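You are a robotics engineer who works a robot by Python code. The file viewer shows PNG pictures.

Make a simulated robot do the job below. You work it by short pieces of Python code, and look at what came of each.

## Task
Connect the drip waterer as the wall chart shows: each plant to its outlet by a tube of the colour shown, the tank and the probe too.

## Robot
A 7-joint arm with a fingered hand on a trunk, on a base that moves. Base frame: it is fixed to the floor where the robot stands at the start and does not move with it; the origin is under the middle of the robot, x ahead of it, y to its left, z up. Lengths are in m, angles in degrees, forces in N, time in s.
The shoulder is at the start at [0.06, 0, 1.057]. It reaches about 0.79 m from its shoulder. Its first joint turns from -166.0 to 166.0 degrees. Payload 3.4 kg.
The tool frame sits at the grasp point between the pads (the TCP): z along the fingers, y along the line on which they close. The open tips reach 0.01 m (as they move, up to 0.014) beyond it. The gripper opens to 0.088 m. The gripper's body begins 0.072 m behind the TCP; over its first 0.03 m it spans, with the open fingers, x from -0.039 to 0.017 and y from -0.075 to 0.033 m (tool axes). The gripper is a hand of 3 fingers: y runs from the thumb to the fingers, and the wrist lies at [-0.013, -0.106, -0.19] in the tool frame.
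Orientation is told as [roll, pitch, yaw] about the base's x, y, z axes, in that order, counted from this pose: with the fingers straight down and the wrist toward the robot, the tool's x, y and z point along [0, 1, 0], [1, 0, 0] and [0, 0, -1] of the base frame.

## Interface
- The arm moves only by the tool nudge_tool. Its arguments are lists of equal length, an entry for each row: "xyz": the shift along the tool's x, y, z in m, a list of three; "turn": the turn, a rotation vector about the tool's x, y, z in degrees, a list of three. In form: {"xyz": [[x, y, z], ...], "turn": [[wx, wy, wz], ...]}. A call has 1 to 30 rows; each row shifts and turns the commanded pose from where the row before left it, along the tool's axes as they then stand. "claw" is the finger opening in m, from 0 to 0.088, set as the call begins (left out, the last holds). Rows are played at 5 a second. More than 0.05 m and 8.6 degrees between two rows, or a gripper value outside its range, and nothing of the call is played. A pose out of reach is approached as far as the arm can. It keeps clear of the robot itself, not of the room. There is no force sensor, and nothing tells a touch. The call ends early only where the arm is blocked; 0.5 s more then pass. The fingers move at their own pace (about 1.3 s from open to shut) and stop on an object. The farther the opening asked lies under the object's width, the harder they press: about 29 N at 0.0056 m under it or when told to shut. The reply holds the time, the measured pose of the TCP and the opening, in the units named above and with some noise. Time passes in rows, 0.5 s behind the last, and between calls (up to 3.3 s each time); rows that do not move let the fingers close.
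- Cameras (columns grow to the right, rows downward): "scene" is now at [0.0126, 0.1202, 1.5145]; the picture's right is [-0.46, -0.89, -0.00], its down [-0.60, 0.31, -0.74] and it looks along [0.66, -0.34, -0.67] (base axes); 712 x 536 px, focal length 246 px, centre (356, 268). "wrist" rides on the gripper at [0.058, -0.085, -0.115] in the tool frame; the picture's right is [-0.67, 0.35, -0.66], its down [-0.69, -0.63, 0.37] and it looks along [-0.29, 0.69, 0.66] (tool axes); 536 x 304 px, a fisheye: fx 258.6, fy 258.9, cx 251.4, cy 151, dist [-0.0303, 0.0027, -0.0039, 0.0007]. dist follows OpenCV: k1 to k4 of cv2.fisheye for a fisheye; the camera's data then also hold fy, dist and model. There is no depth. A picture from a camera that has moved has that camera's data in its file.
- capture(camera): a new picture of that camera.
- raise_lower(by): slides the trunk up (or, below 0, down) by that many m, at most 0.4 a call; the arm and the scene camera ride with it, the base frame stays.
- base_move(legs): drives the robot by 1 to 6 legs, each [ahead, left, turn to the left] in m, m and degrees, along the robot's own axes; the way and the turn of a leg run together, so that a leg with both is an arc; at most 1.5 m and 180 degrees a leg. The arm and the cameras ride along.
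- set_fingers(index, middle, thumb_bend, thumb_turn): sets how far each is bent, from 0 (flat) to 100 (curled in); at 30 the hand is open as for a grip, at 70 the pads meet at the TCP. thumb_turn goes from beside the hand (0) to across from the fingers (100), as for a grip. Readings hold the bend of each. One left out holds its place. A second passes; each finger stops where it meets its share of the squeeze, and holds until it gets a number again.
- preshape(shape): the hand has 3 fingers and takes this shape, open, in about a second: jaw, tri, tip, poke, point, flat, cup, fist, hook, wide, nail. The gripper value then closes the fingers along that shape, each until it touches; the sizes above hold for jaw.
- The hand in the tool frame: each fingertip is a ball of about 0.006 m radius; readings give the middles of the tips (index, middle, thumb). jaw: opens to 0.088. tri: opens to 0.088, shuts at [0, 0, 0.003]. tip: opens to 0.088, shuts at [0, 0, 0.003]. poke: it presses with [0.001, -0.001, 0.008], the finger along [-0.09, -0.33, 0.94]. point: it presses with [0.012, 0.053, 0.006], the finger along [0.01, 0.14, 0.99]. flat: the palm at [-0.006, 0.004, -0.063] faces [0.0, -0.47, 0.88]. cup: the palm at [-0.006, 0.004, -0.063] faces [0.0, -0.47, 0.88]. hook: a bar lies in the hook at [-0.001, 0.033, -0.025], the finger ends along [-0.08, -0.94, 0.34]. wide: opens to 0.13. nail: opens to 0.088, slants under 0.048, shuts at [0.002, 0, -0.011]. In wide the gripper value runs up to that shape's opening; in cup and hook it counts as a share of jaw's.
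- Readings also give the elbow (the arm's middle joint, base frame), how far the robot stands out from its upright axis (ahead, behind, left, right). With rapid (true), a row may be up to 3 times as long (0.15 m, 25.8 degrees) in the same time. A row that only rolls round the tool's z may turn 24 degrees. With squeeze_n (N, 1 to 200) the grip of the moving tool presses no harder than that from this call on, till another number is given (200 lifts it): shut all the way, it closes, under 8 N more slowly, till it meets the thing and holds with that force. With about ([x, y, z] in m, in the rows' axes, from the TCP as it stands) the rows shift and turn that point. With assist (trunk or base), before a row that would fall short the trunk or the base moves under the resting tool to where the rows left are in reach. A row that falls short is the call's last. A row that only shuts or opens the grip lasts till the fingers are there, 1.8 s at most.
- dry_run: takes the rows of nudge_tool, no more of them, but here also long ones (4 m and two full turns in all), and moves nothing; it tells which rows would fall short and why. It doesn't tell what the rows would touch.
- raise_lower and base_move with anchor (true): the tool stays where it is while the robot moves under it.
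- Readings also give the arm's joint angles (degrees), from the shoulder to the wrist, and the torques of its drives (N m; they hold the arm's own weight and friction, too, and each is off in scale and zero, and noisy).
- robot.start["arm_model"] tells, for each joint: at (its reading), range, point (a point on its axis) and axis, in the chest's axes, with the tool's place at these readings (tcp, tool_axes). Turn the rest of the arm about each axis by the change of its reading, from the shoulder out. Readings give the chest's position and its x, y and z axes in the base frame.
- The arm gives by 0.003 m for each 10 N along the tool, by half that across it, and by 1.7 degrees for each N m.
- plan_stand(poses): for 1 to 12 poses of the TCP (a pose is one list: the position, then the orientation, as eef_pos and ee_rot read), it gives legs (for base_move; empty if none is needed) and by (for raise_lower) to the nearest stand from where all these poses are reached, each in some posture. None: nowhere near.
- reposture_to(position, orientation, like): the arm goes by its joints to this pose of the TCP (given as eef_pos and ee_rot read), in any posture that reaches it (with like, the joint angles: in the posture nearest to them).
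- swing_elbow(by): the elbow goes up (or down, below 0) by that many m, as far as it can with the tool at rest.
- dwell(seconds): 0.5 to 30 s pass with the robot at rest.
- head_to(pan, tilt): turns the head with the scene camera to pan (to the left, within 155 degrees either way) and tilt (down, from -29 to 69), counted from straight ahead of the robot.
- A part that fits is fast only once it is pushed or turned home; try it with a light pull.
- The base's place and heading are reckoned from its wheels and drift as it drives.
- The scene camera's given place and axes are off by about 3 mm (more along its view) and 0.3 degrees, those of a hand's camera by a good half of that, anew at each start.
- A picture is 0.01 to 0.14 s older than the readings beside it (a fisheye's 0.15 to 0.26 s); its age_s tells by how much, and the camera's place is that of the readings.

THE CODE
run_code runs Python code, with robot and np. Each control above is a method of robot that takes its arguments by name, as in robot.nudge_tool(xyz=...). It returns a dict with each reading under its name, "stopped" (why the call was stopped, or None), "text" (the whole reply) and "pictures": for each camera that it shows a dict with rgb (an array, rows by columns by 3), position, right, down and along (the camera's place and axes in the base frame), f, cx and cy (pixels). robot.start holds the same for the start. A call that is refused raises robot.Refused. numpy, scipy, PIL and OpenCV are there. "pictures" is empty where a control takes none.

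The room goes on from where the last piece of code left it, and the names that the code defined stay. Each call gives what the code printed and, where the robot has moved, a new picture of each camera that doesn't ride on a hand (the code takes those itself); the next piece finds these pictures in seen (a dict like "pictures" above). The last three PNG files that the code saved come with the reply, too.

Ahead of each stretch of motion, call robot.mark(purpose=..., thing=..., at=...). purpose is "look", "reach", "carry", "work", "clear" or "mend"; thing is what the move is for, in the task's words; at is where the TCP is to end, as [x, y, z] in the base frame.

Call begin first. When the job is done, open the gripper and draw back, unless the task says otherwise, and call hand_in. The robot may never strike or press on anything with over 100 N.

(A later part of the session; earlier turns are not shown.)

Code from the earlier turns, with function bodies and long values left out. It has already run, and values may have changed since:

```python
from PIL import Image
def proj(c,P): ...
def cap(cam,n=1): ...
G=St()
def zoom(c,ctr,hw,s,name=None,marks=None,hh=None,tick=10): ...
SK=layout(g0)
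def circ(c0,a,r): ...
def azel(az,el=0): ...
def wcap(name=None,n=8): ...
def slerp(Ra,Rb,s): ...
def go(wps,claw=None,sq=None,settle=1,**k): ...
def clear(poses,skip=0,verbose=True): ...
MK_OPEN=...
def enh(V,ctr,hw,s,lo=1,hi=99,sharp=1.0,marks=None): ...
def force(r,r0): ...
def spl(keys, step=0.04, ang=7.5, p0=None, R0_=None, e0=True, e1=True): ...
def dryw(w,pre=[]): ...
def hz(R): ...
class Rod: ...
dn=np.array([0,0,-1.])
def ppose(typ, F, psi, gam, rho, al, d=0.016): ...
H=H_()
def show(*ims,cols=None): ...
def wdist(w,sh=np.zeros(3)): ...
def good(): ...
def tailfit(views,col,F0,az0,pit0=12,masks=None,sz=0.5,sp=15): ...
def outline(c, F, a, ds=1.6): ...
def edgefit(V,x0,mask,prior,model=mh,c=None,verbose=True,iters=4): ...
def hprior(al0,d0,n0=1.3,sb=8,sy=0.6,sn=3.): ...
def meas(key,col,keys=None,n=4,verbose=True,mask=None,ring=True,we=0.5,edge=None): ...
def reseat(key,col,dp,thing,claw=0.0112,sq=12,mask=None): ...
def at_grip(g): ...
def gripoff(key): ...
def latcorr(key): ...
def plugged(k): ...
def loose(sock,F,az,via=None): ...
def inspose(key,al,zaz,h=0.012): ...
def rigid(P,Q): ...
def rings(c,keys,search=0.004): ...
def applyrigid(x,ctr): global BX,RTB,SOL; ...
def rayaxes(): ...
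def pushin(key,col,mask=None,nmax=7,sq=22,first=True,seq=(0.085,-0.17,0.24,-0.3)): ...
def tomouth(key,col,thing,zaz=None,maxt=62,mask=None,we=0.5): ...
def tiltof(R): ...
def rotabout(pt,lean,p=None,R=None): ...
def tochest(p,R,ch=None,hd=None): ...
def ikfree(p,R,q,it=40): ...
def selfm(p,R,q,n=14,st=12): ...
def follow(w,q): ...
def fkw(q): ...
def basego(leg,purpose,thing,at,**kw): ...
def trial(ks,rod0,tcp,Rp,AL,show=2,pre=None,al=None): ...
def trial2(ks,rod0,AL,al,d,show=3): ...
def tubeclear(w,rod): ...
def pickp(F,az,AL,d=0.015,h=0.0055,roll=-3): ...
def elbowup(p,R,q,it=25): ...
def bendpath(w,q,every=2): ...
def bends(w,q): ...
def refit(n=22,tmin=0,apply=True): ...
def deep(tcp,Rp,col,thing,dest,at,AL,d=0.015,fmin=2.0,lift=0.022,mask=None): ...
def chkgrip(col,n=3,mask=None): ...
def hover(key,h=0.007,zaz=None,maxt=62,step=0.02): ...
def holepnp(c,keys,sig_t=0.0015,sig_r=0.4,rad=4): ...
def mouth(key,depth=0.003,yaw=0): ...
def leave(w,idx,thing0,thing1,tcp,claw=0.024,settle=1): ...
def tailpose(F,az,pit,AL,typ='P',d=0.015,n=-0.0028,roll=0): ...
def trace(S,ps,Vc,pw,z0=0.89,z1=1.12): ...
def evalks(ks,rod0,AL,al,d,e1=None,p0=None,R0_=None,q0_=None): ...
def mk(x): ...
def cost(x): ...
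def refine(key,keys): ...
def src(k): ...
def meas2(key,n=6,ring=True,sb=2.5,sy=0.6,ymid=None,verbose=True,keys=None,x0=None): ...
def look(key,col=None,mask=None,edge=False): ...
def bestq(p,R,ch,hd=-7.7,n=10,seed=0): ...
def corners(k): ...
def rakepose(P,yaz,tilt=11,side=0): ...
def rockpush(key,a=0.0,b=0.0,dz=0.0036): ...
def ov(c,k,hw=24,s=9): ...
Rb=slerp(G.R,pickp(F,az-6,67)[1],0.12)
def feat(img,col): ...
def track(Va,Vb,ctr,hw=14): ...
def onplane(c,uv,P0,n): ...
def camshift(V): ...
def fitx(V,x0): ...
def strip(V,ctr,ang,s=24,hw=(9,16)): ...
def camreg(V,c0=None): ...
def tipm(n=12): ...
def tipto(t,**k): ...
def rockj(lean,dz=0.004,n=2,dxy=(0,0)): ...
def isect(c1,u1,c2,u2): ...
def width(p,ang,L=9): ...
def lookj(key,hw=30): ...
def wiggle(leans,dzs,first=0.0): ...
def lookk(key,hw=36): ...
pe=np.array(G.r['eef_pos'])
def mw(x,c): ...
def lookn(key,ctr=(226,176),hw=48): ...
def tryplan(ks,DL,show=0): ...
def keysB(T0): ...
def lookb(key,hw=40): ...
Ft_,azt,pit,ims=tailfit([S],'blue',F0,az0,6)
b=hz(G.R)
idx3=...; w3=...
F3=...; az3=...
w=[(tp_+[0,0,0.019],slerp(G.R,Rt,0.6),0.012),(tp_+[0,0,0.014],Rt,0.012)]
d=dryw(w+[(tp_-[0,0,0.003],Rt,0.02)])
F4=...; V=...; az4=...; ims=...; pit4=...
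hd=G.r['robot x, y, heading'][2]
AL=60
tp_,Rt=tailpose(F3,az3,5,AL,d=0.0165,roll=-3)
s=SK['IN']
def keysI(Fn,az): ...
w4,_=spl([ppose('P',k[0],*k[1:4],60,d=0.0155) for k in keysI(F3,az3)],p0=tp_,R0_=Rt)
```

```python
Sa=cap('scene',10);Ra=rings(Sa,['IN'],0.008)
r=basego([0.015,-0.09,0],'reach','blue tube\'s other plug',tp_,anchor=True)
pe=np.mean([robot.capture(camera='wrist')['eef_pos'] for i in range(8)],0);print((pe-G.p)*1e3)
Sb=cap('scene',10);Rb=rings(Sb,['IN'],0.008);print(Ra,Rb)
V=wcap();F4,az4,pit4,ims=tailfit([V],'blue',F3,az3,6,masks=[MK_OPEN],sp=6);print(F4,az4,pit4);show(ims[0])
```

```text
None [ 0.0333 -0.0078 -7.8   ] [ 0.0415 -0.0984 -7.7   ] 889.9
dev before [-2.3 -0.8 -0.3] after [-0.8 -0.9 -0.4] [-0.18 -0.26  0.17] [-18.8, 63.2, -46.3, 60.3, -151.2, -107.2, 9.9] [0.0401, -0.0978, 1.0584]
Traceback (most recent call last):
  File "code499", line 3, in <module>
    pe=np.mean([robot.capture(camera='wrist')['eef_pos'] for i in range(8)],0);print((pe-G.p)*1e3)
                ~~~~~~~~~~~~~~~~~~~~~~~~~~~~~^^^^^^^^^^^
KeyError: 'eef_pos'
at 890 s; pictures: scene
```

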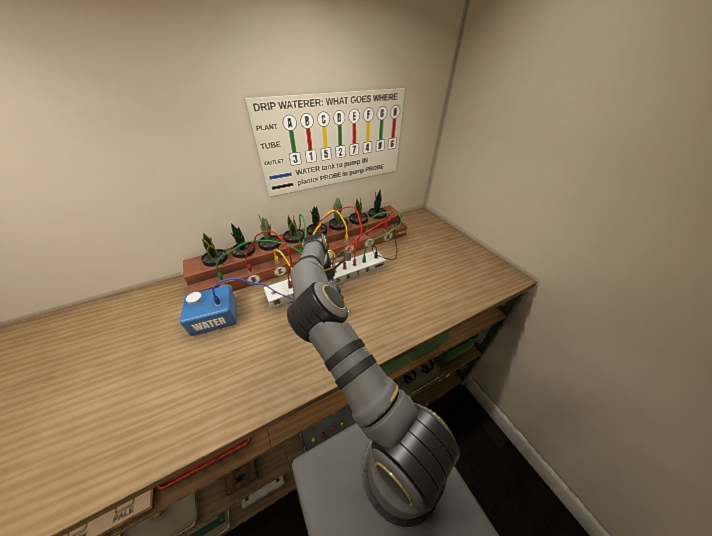

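```python
Sb=cap('scene',10);Rb=rings(Sb,['IN'],0.008);print(Ra,Rb,SK['IN'])
V=wcap();F4,az4,pit4,ims=tailfit([V],'blue',F3,az3,6,masks=[MK_OPEN],sp=6);print(F4,az4,pit4);show(ims[0],zoom(Sb,proj(Sb,SK['IN']),20,10,marks=[(proj(Sb,circ(SK['IN'],np.array([0,0,1.]),0.008)),(0,255,0))]))
tp_,Rt=tailpose(F4,az4,5,AL,d=0.0165,roll=-3);w=[(tp_+[0,0,0.019],slerp(G.R,Rt,0.6),0.012),(tp_+[0,0,0.014],Rt,0.012)];d=dryw(w+[(tp_-[0,0,0.003],Rt,0.02)])
```

```text
{} {} [ 0.6677 -0.0738  0.9213]
fit [ 495.16 -239.47  888.02  226.32    8.66] rms 0.52
[ 0.4952 -0.2395  0.888 ] 226.31659943035652 8.658413971379233
3 rows (every 1): every row is in reach
at 890 s; pictures: scene, p353.png
```

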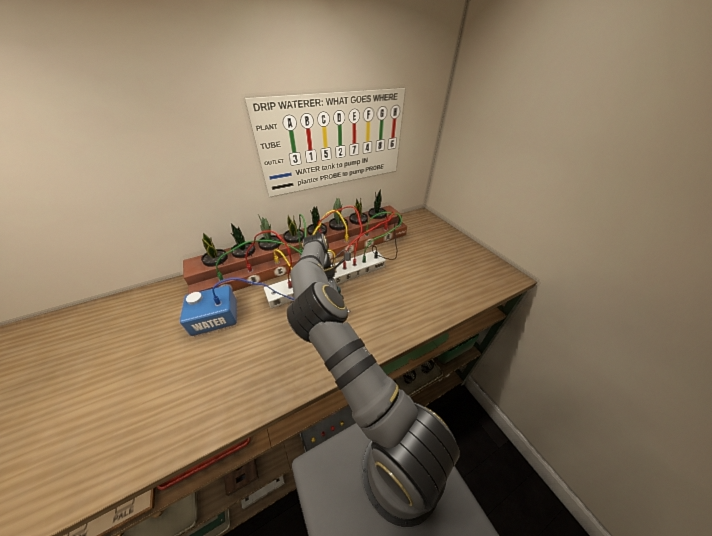

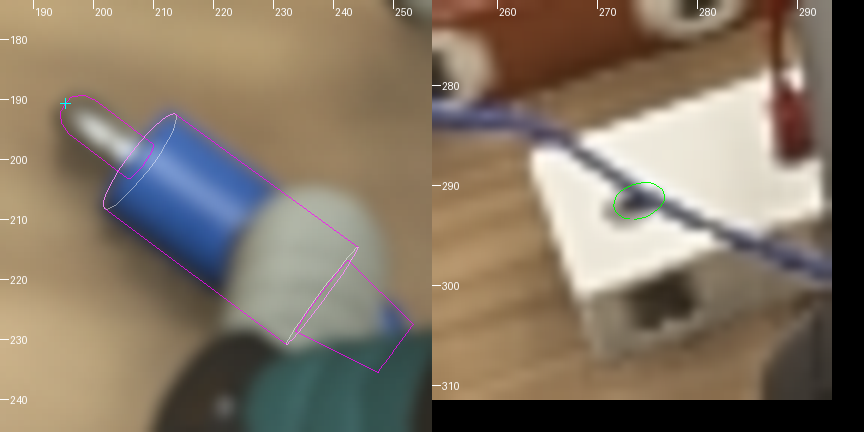

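```python
applyrigid(np.array([-1.5,0.5,0.0]),SK['IN'][:2].copy())
go(w,settle=1);V=wcap();F5,az5,pit5,ims=tailfit([V],'blue',F4,az4,6,masks=[MK_OPEN],sp=6);print(F5,az5,pit5);show(ims[0],enh(V,(235,195),40,6))
```

```text
t 891.0 cmd [ 0.5041 -0.2296  0.8901] dev mm [-2.1 -0.5 -0.4] deg [-0.1 -0.1  0. ] gap 0.0251 q [ -13   71  -46   48 -146 -114   24] elb [ 0.35 -0.11  1.12] tq [0.49, -12.48, -2.97, -4.17, -0.12, -0.43, 0.07] chest z 1.0584
fit [ 494.96 -240.45  887.8   225.22   10.  ] rms 0.62
[ 0.495  -0.2405  0.8878] 225.2225665648566 9.997856265136663
at 891 s; pictures: scene, p354.png
```

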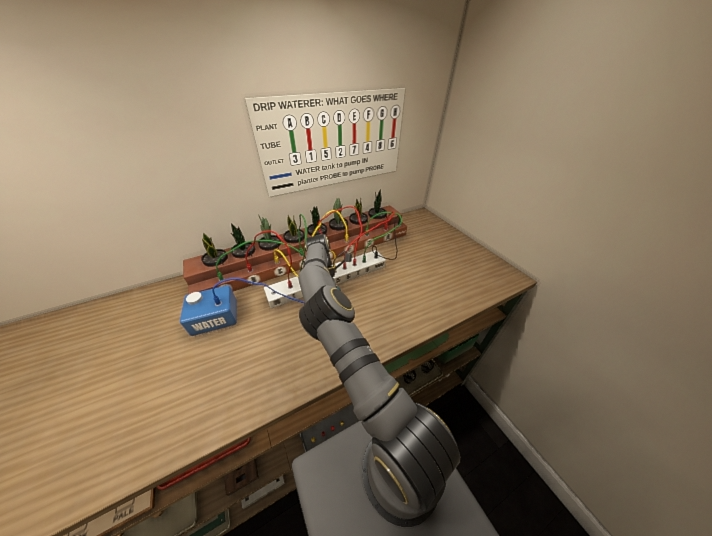

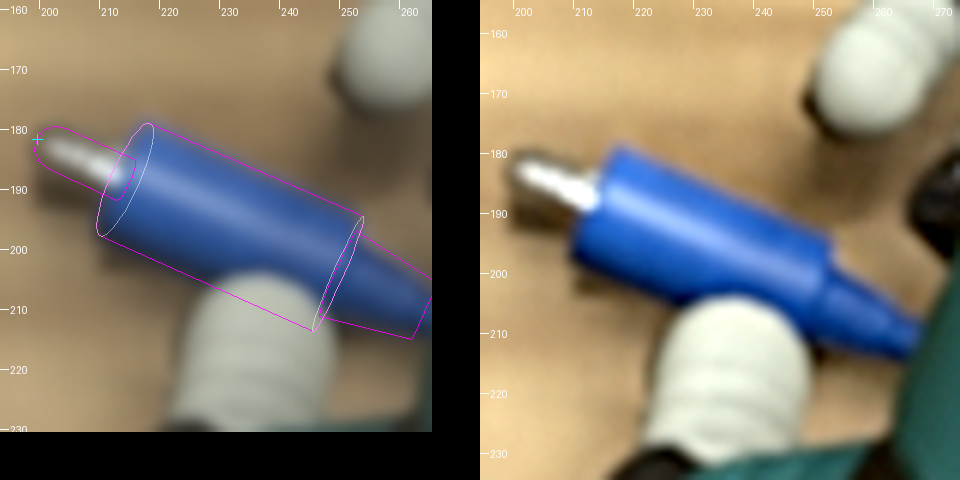

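```python
tp_,Rt=tailpose(F5,225.5,7.5,60,d=0.016,roll=-3);print(tp_);d=dryw([(tp_+[0,0,0.009],Rt),(tp_,Rt),(tp_+[0,0,0.015],Rt)])
if 'every row is in reach' in d['text']:
    ims=deep(tp_,Rt,'blue','blue tube\'s other plug','the pump IN socket',SK['IN']+[0,0,0.03],60,d=0.015,fmin=-5,lift=0.014);show(*ims)
```

```text
[ 0.5041 -0.2307  0.8764]
3 rows (every 1): every row is in reach

F [0.1 0.1 1.3] dev [-1.8 -0.8  0.7]
t 893.6 gap 0.01 tips [[0.0032, 0.0096, -0.0111], [-0.0072, -0.0034, -0.0423], [0.0019, -0.0115, -0.0131]] bend [74.0, 95.0, 50.0, 100.0] dev [-1.8 -0.9  0.2] tq [-0.04, -12.8, -3.13, -3.77, -0.2, -0.4, 0.03]
t 894.8 cmd [ 0.5041 -0.2307  0.8904] dev mm [-2.2 -0.9  0.4] deg [-0.  -0.4  0.2] gap 0.007 q [ -13   69  -46   50 -145 -112   22] elb [ 0.35 -0.11  1.13] tq [-0.02, -13.11, -3.24, -3.8, -0.28, -0.45, 0.02] chest z 1.0584
fit [  2.17  -1.87 -10.94  62.71  -2.09  15.66] rms 0.66
n 0.1 pin tip [24.9 -2.8  0.8]
at 895 s; pictures: scene, p355.png
```

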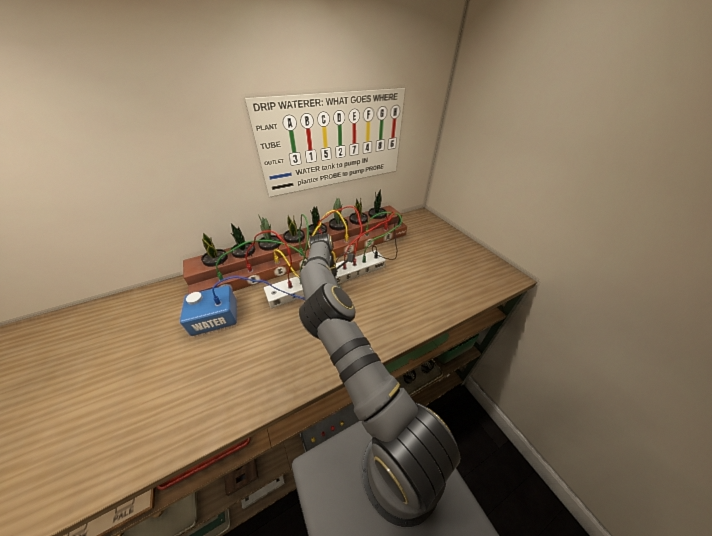

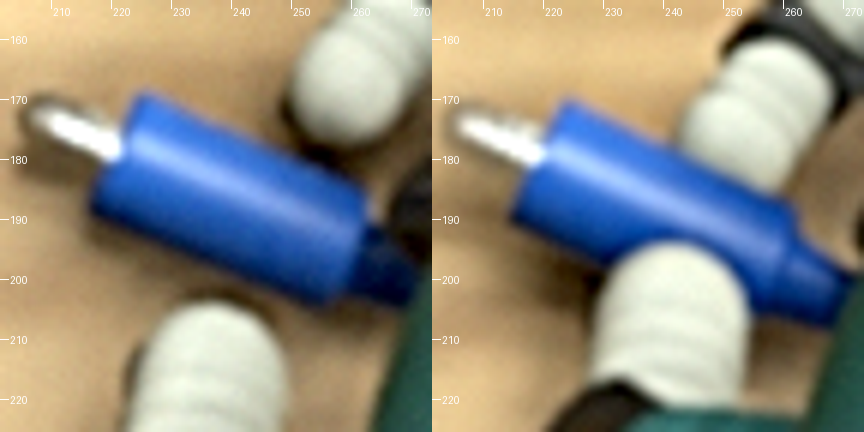

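```python
Fn=G.p+G.R@H.Ft;an=G.R@H.at;print(Fn,an,G.r['fingertips'])
rodI=Rod([Fn,Fn-an*0.05,(0.575,-0.125,0.935),(0.63,-0.035,1.01),SK['T']+[-0.012,-0.025,0.075],SK['T']+[0,0,0.04],SK['T']],L=0.48,Lg=0.14)
for i in range(25):rodI.step((Fn,an),(SK['T'],dn))
S=cap('scene',6);print(rodI.len0)
s=SK['IN']
def ev(ks,nm):
    w2,M,wd,Q,rod=evalks(ks,rodI,60,62.7,0.0157,e1=(SK['T'],dn));print(nm,len(w2),'My',M[:,1].round(0).astype(int).tolist(),'|M|',np.linalg.norm(M,axis=1).max().round(0),'endM',M[-1].round(0),'wd',wd.max().round(3),'J6',Q[:,5].min().round(0),'top',rod.X[rod.X[:,2].argmax()].round(2));return w2,rod
A=[(Fn+[0.002,0.004,0.016],220,15,0),((0.52,-0.195,0.96),200,32,0),((0.57,-0.135,0.985),172,57,0),(s+[-0.033,-0.003,0.05],150,81,0),(s+[0,0,0.026],143,90,0)]
B=[(Fn+[0.002,0.004,0.016],222,18,0),((0.53,-0.195,0.955),215,42,-8),((0.58,-0.14,0.975),205,68,-28),(s+[-0.033,-0.006,0.048],198,85,-45),(s+[0,0,0.026],195,90,-50)]
C=[(Fn+[0.002,0.004,0.016],222,18,0),((0.53,-0.195,0.955),212,42,0),((0.58,-0.14,0.975),195,68,-8),(s+[-0.033,-0.006,0.048],178,85,-14),(s+[0,0,0.026],172,90,-15)]
rs=[ev(k,n)[1] for k,n in((A,'A'),(B,'B'),(C,'C'))]
show(zoom(S,(265,280),70,7,hh=55,marks=[(proj(S,rodI.X),(255,255,255))]+[(proj(S,r_.X),c_) for r_,c_ in zip(rs,[(255,0,255),(0,255,255),(0,0,0)])]))
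```

```text
[ 0.496  -0.2416  0.9001] [-0.6739 -0.7343 -0.0817] [[0.0025, 0.0081, -0.0093], [-0.0069, -0.0017, -0.0486], [0.0019, -0.0115, -0.0121]]
0.4673903189358398
A 17 My [-3, -2, -1, -1, 0, 0, 1, 1, 2, 2, 2, 1, 1, 1, 1, 1, 2] |M| 3.0 endM [-1.  2.  2.] wd 0.549 J6 -115.0 top [ 0.68 -0.    1.15]
B 17 My [-3, -2, -1, -1, -1, 0, 0, 0, 1, 1, 1, 1, 1, 1, 1, 1, 1] |M| 3.0 endM [-1.  1.  2.] wd 0.547 J6 -114.0 top [ 0.68 -0.    1.15]
C 16 My [-3, -2, -1, -1, 0, 0, 0, 1, 1, 1, 1, 1, 1, 1, 1, 1] |M| 3.0 endM [-1.  1.  2.] wd 0.547 J6 -114.0 top [ 0.68 -0.    1.15]
at 895 s; pictures: p356.png
```

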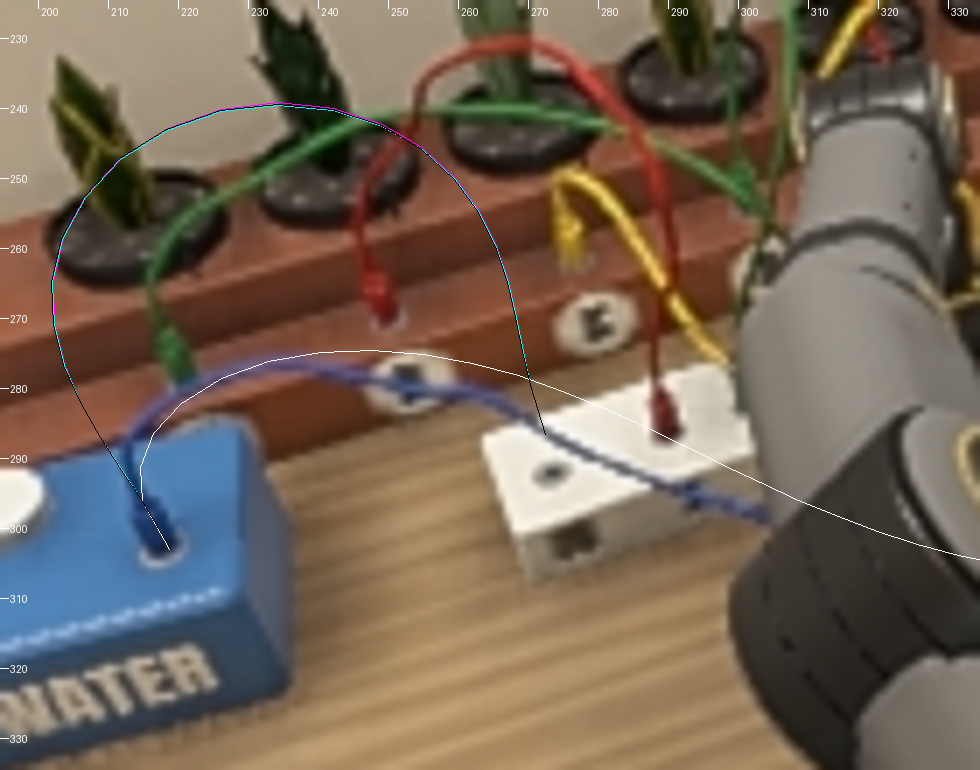

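```python
A=[(Fn+[0.002,0.004,0.016],220,17,0),((0.525,-0.195,0.957),203,36,0),((0.572,-0.135,0.98),176,60,0),(s+[-0.033,-0.003,0.048],153,82,0),(s+[0,0,0.026],146,90,0)]
w4,idx4=spl([ppose('P',k[0],*k[1:4],60,d=0.0157) for k in A]);clear(w4+[(w4[-1][0]-[0,0,0.03],w4[-1][1])]);d=dryw(w4)
if 'every row is in reach' in d['text']:
    go(w4,claw=0.0,sq=18,ang=8.5)
    H.devp=None;H.ims=[];H.x=np.array([2.2,-2.0,-11.0,62,0,15.5,0.1]);meas2('IN',n=10,sb=1.0,sy=0.4,ymid=-2.0);print(G.r['fingertips'])
    V=H.V;show(H.ims[-1],ov(H.c,'IN'),ov(H.c,'1'));show(Image.fromarray(V['rgb']).resize((1072,608),Image.BICUBIC))
```

```text
clearance mm (row, ball): {'table': (17, 0, 3), 'plug1': (16, 17, 3), 'pump': (3, 17, 3)}
17 rows (every 1): every row is in reach

t 899.2 cmd [ 0.675  -0.0768  0.9595] dev mm [-3.3  0.5  0.1] deg [-0.4 -0.2  0.2] gap 0.0063 q [-49  35 -43 111 -24 -30 -29] elb [ 0.24 -0.01  1.25] tq [0.47, -8.51, -2.61, -5.14, 0.23, -0.47, 0.06] chest z 1.0584
pnp ['IN'] dev mm/deg [ 0.02 -0.74  0.03 -0.05 -0.    0.01] rms px 0.0
al 66.7 be -0.2 d 15.4 n 1.2 y -1.7 dev [-1.6 -0.5  0. ] tip-socket [-4.2  1.4 16.5] pin [-0.1   0.06 -0.99]
[[0.0028, 0.007, -0.0114], [-0.0071, -0.0026, -0.0502], [0.0015, -0.0109, -0.0125]]
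at 899 s; pictures: scene, p357.png, p358.png
```

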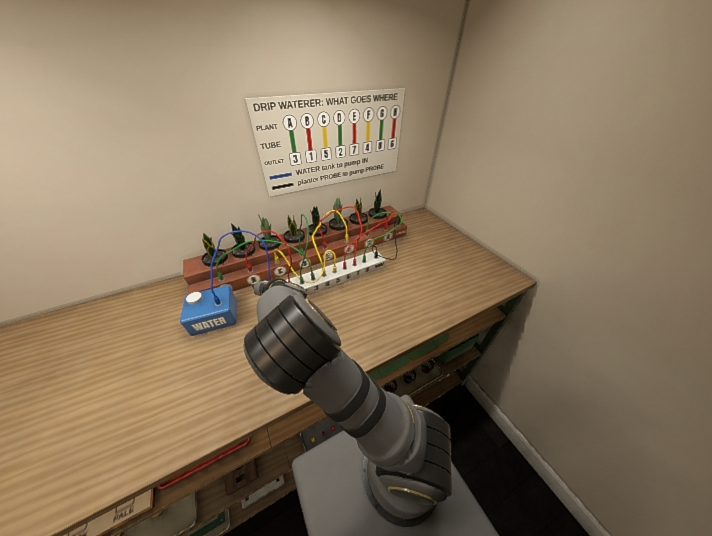

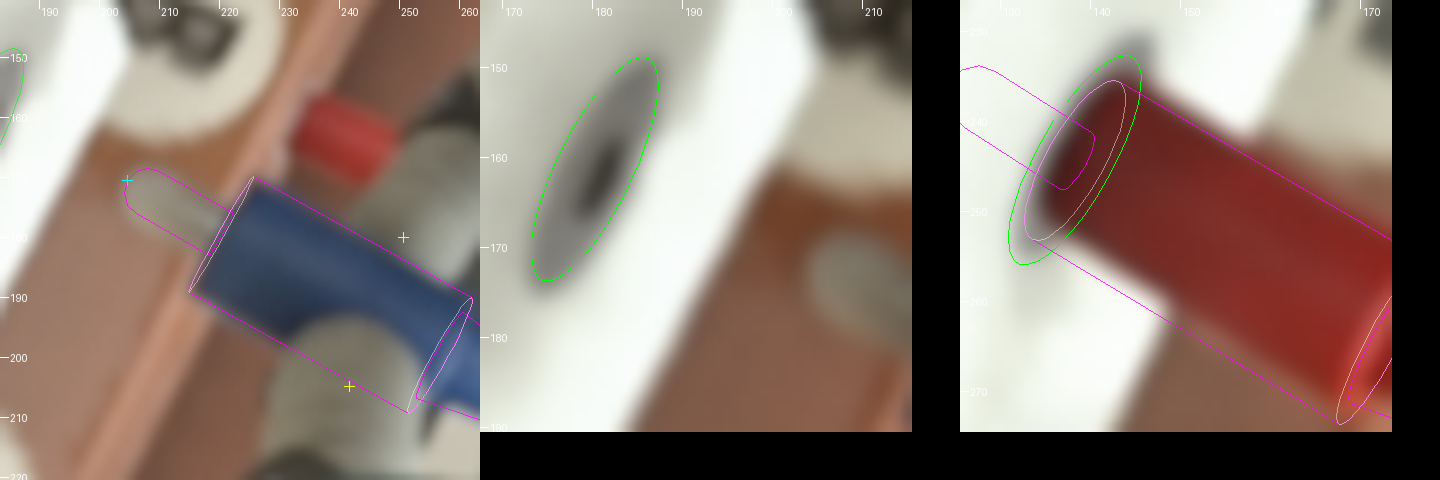

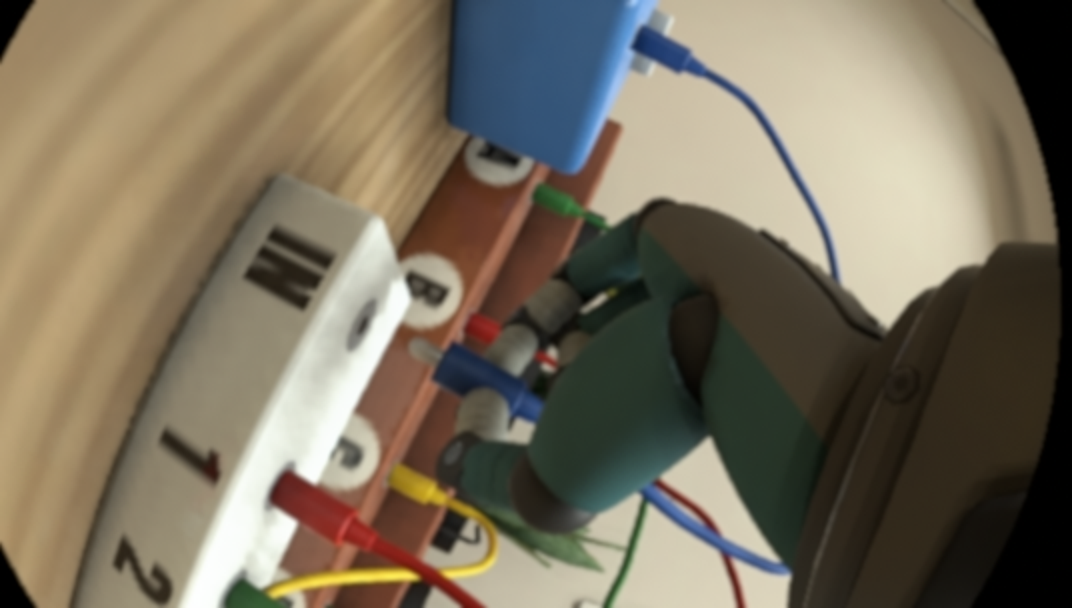

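```python
ry,lt=rayaxes();b=hz(G.R);yv=np.array([-b[1],b[0],0]);H.dev=H.dev-np.r_[ry*0.0028,0]
hover('IN',h=0.005,maxt=63)
H.devp=None;meas2('IN',n=12,sb=0.8,sy=0.3,ymid=-2.0);ry,lt=rayaxes();print('ry,lt',H.e[:2]@ry*1e3,H.e[:2]@lt*1e3,tiltof(G.R))
V=H.V;show(H.ims[-1],enh(V,(205,172),30,9),ov(H.c,'1'))
```

```text
clearance mm (row, ball): {'plug1': (15, 0, 3)}
t 900.6 cmd [ 0.681  -0.0776  0.9487] dev mm [-3.1  1.   0.1] deg [-0.3 -0.4  0.3] gap 0.0063 q [-50  40 -45 110 -18 -34 -33] elb [0.25 0.   1.24] tq [-0.49, -9.11, -3.36, -4.34, 0.46, -0.49, 0.0] chest z 1.0584
pnp ['IN'] dev mm/deg [ 0.11 -1.46  0.41 -0.05  0.    0.03] rms px 0.01
al 67.0 be 0.3 d 15.4 n 1.1 y -1.8 dev [-1.4 -1.   0.4] tip-socket [ 3.  -0.2  5.3] pin [-0.05  0.04 -1.  ]
ry,lt 2.9563036449186 -0.26796082242470093 63.00013638891547
at 901 s; pictures: scene, p359.png
```

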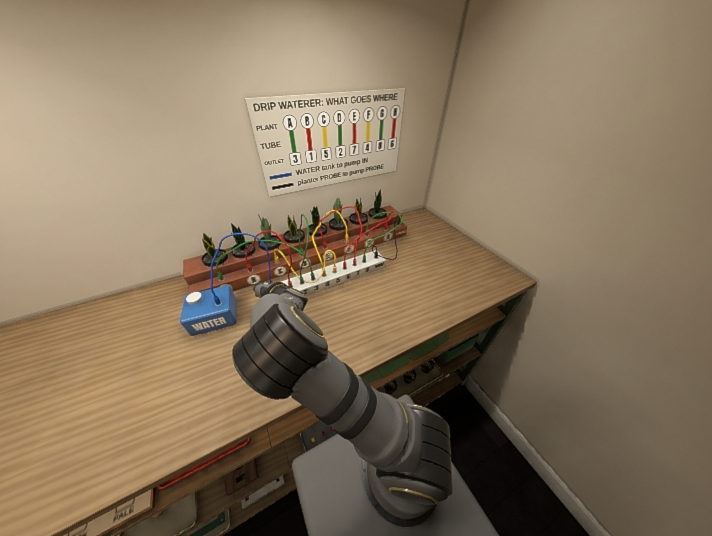

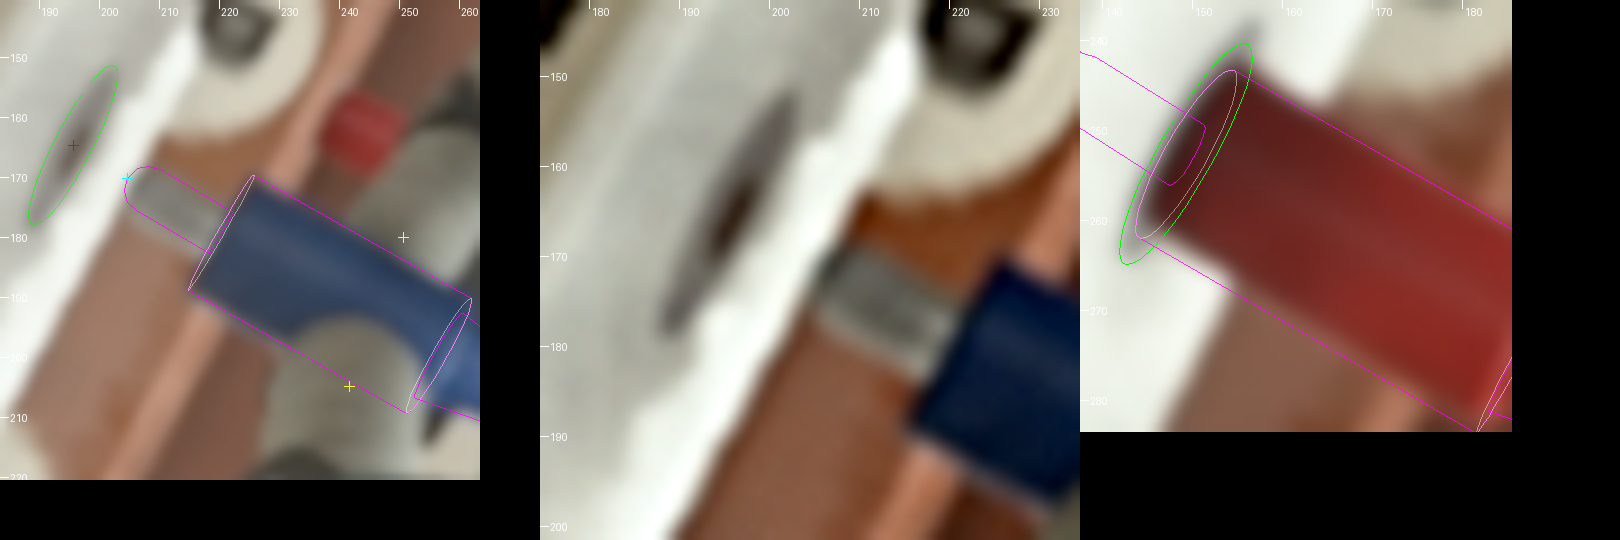

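```python
robot.mark(purpose='work',thing='blue plug into the pump IN socket',at=(G.p-[0,0,0.018]).tolist())
H.e=np.r_[ry*0.0001-lt*0.0002,0.0057];mouth('IN',0.0045);lookb('IN')
```

```text
t 901.7 cmd [ 0.6809 -0.0774  0.9385] dev mm [-2.3  0.9  2.3] deg [-0.3 -0.4  0.3] gap 0.0064 q [-50  42 -44 110 -17 -35 -33] elb [0.26 0.01 1.23] tq [-0.36, -7.41, -2.31, -2.59, 0.13, -0.04, 0.05] chest z 1.0578
F [ 1.6 -0.2  3.2]
t 901.7 F [ 1.6 -0.2  3.2] x [  1.8  -2.  -10.3  64.5   0.5  15.1  -0. ] gap 0.0064 thumb [0.0006, -0.011, -0.0123] pin b,y [-0.03  0.01] tip b,y,z [ 1.4  2.6 -2.6] grip [2.1 2.3] dev [-2.3  0.9  2.3] tilt 63 vert 27.0
at 902 s; pictures: scene, p360.png
```

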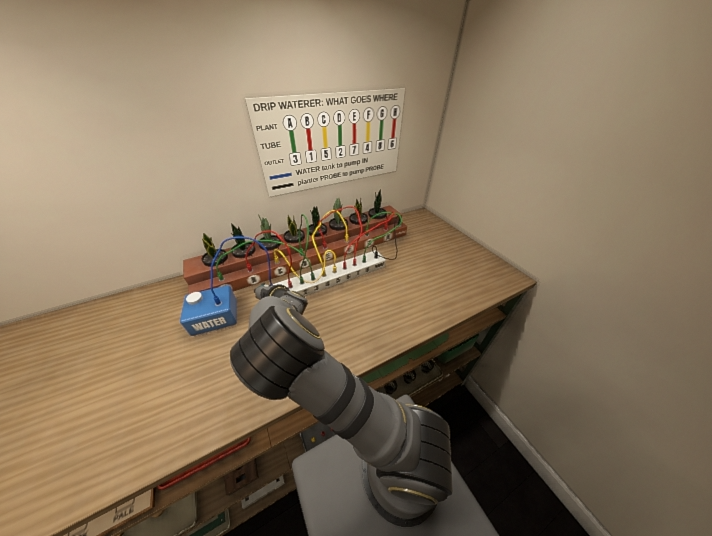

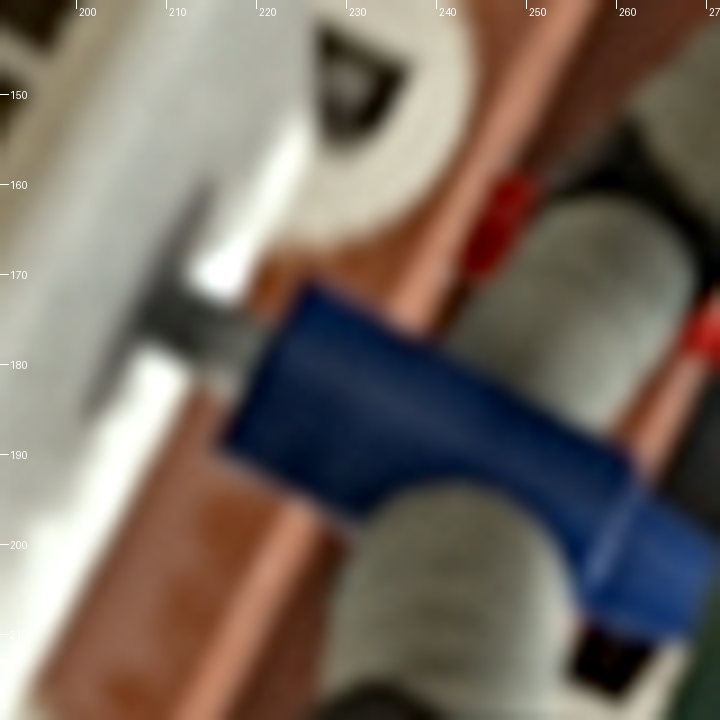

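```python
go([(G.p+[0,0,-0.002],None,0.003)],claw=0.0,sq=22,settle=0,quiet=True)
rockj(yv[:2]*0.045-b[:2]*0.03,0.006,2,dxy=-b[:2]*0.0003);lookb('IN')
```

```text
t 903.4 F [ 7.8 -0.2  8.6] x [  1.9  -2.  -10.4  62.    0.   14.3   0. ] gap 0.0055 thumb [-0.001, -0.0117, -0.0124] pin b,y [-0.01  0.05] tip b,y,z [ 1.6  2.3 -6.2] grip [1.9 1.1] dev [-2.7  1.1  5.9] tilt 61 vert 23.7
at 903 s; pictures: scene, p361.png
```

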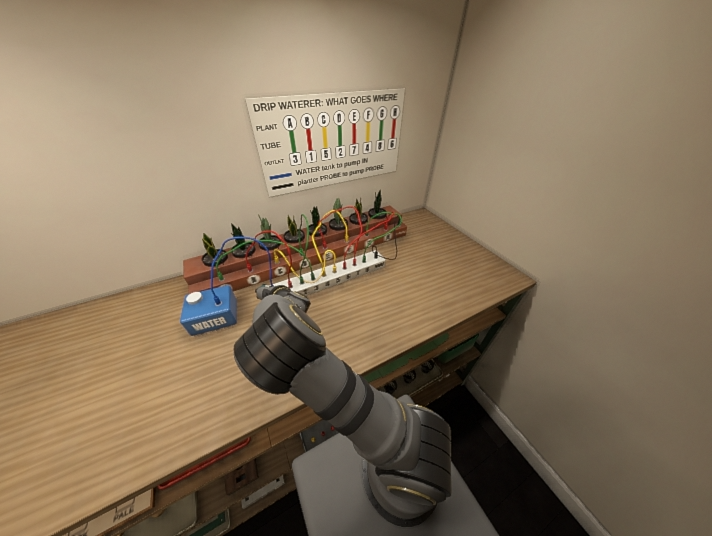

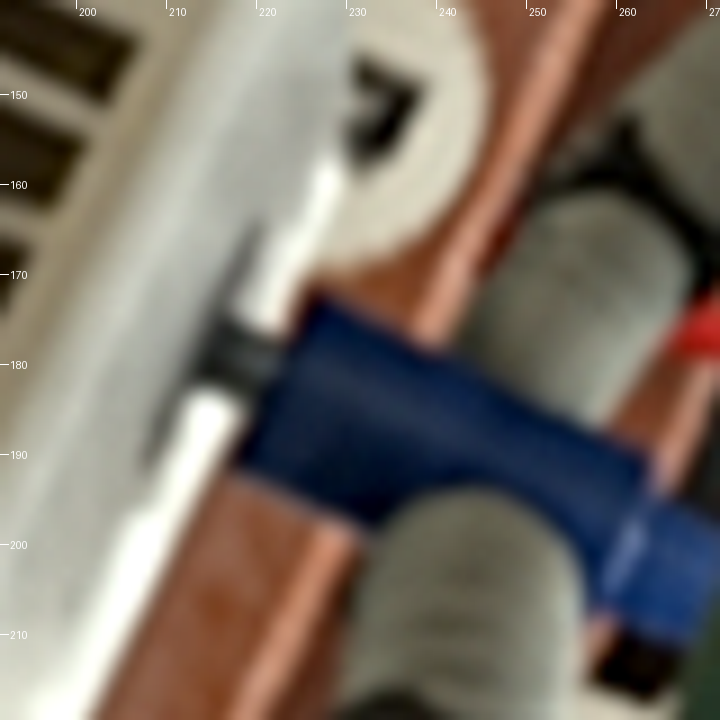

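```python
rockj(-b[:2]*0.035-yv[:2]*0.01,0.005,2,dxy=b[:2]*0.0006);lookb('IN')
```

```text
t 904.5 F [7.1 0.8 9.4] x [  2.   -2.  -10.7  58.8   0.2  13.4  -0. ] gap 0.0054 thumb [-0.001, -0.0117, -0.0124] pin b,y [0.01 0.04] tip b,y,z [  3.2   1.5 -10.4] grip [3.  0.6] dev [-3.1  0.5  5.8] tilt 59 vert 22.8
at 905 s; pictures: scene, p362.png
```

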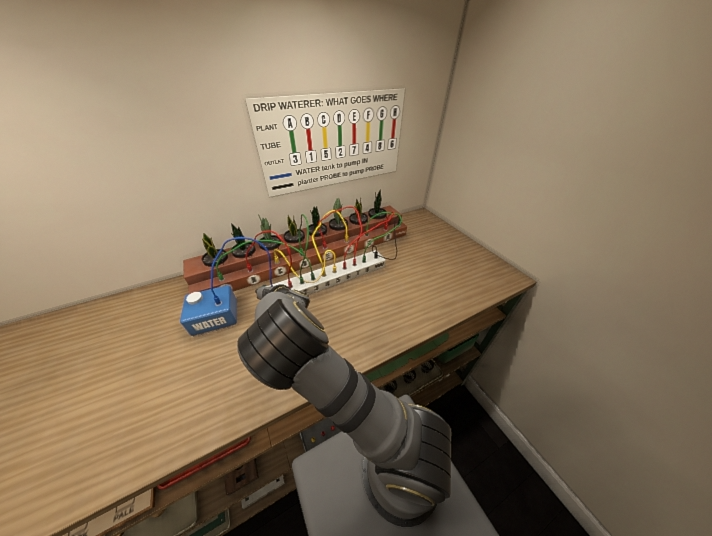

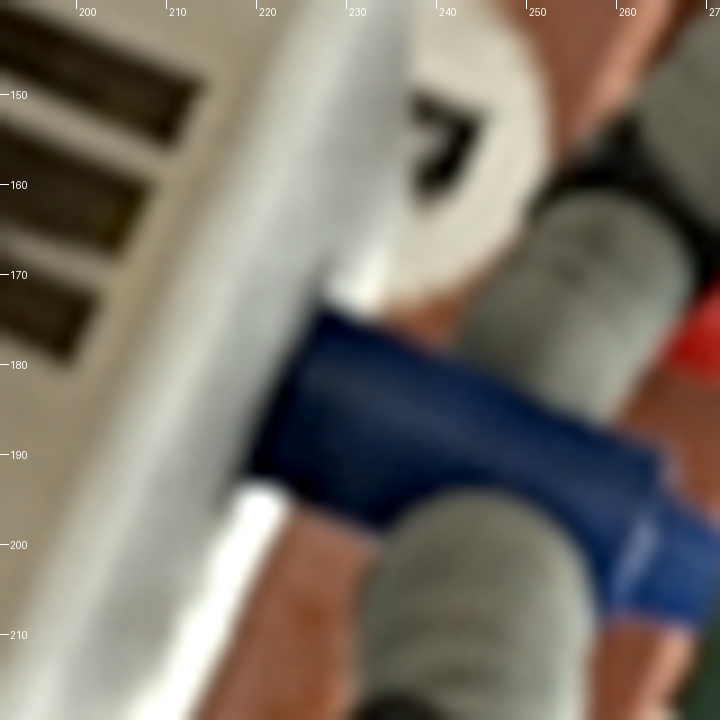

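```python
rockj(-yv[:2]*0.025,0.004,2);Fz=force(G.r,H.r0)[0];dz=G.r['eef_pos'][2]-G.p[2];print(Fz.round(1),dz,G.r['finger_gap']);V1=wcap(None,4)
go([(G.p-b*0.0012+[0,0,0.009+0.005],None,0.005)],settle=1,quiet=True);lookb('IN');show(enh(V1,(232,180),30,9))
```

```text
[ 5.4 -0.9 15.4] 0.008715199174495591 0.0063
t 906.5 F [-5.7  1.5 -6. ] x [  1.9  -2.  -10.5  60.8   0.3  15.6  -0.1] gap 0.0046 thumb [0.0021, -0.0111, -0.0117] pin b,y [-0.03  0.02] tip b,y,z [  2.7   2.3 -10. ] grip [3.4 1.8] dev [-1.5  0.2 -1.7] tilt 59 vert 24.1
at 907 s; pictures: scene, p363.png, p364.png
```

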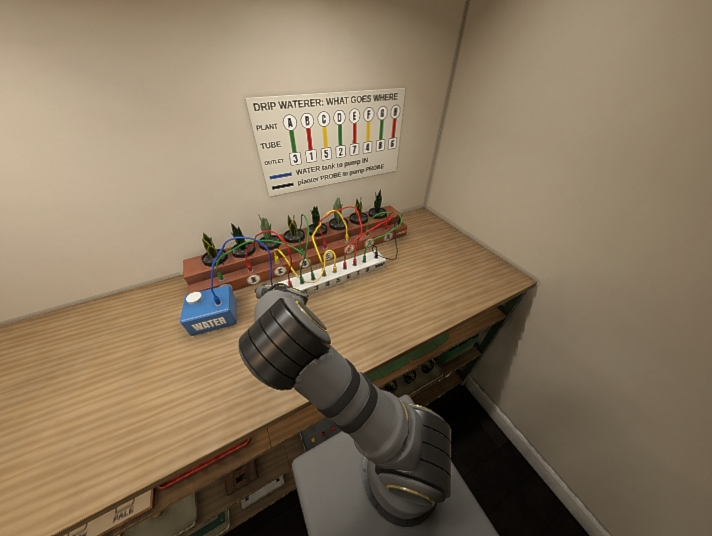

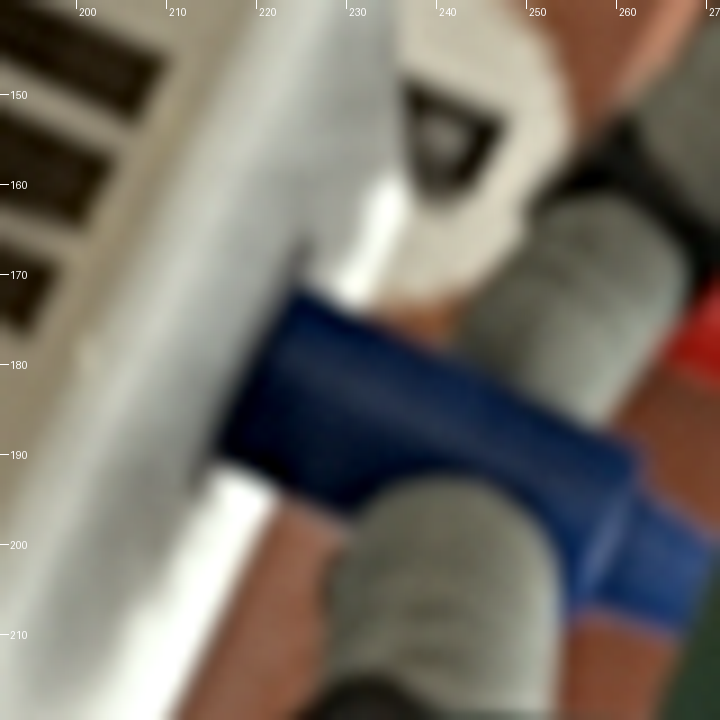

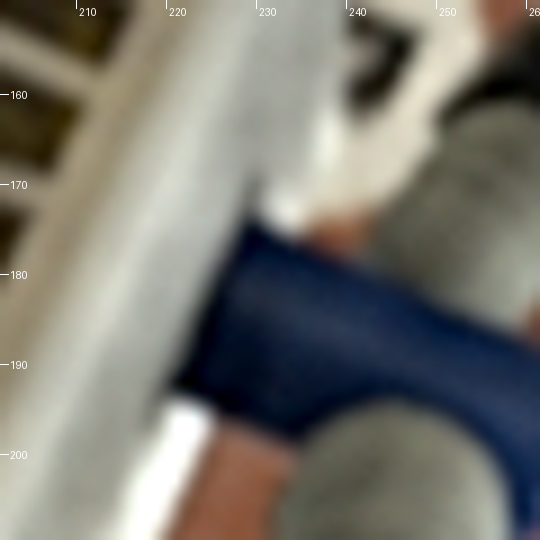

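```python
plugged('IN');end=np.array([0.51,0.03,1.0])
w,idx=spl([(G.p-b*0.02+[0,0,.004],None,2),(G.p-b*0.07+[0,0,.028],None),(end,None)]);clear(w[2:]);print(wdist(w).round(2));d=dryw(w)
if 'every row is in reach' in d['text']:
    robot.mark(purpose='clear',thing='blue plug in the pump IN socket',at=end.tolist())
    go([(G.p,None)]+w[:idx[1]],claw=0.026,sq=8,settle=0,ang=8.5,quiet=True);Vr=wcap(None,4)
    go(w[idx[1]:],claw=0.06,settle=2)
    V=wcap(None,12);S=cap('scene',12)
    show(Image.fromarray(Vr['rgb']).resize((1608,912),Image.BICUBIC));show(Image.fromarray(V['rgb']).resize((1608,912),Image.BICUBIC));show(zoom(S,(295,200),130,6,hh=140,tick=20))
```

```text
clearance mm (row, ball): {}
[0.39 0.37 0.34 0.31 0.29 0.27 0.26]
7 rows (every 1): every row is in reach

t 910.5 cmd [0.51 0.03 1.  ] dev mm [-3.6  1.  -1.1] deg [-0.1 -0.3  0.2] gap 0.06 q [-132   21  -96  141   25  -21  -66] elb [ 0.08 -0.01  1.3 ] tq [-0.52, -1.35, -2.19, -4.71, 0.15, -0.45, 0.05] chest z 1.0582
at 910 s; pictures: scene, p365.png, p366.png, p367.png
```

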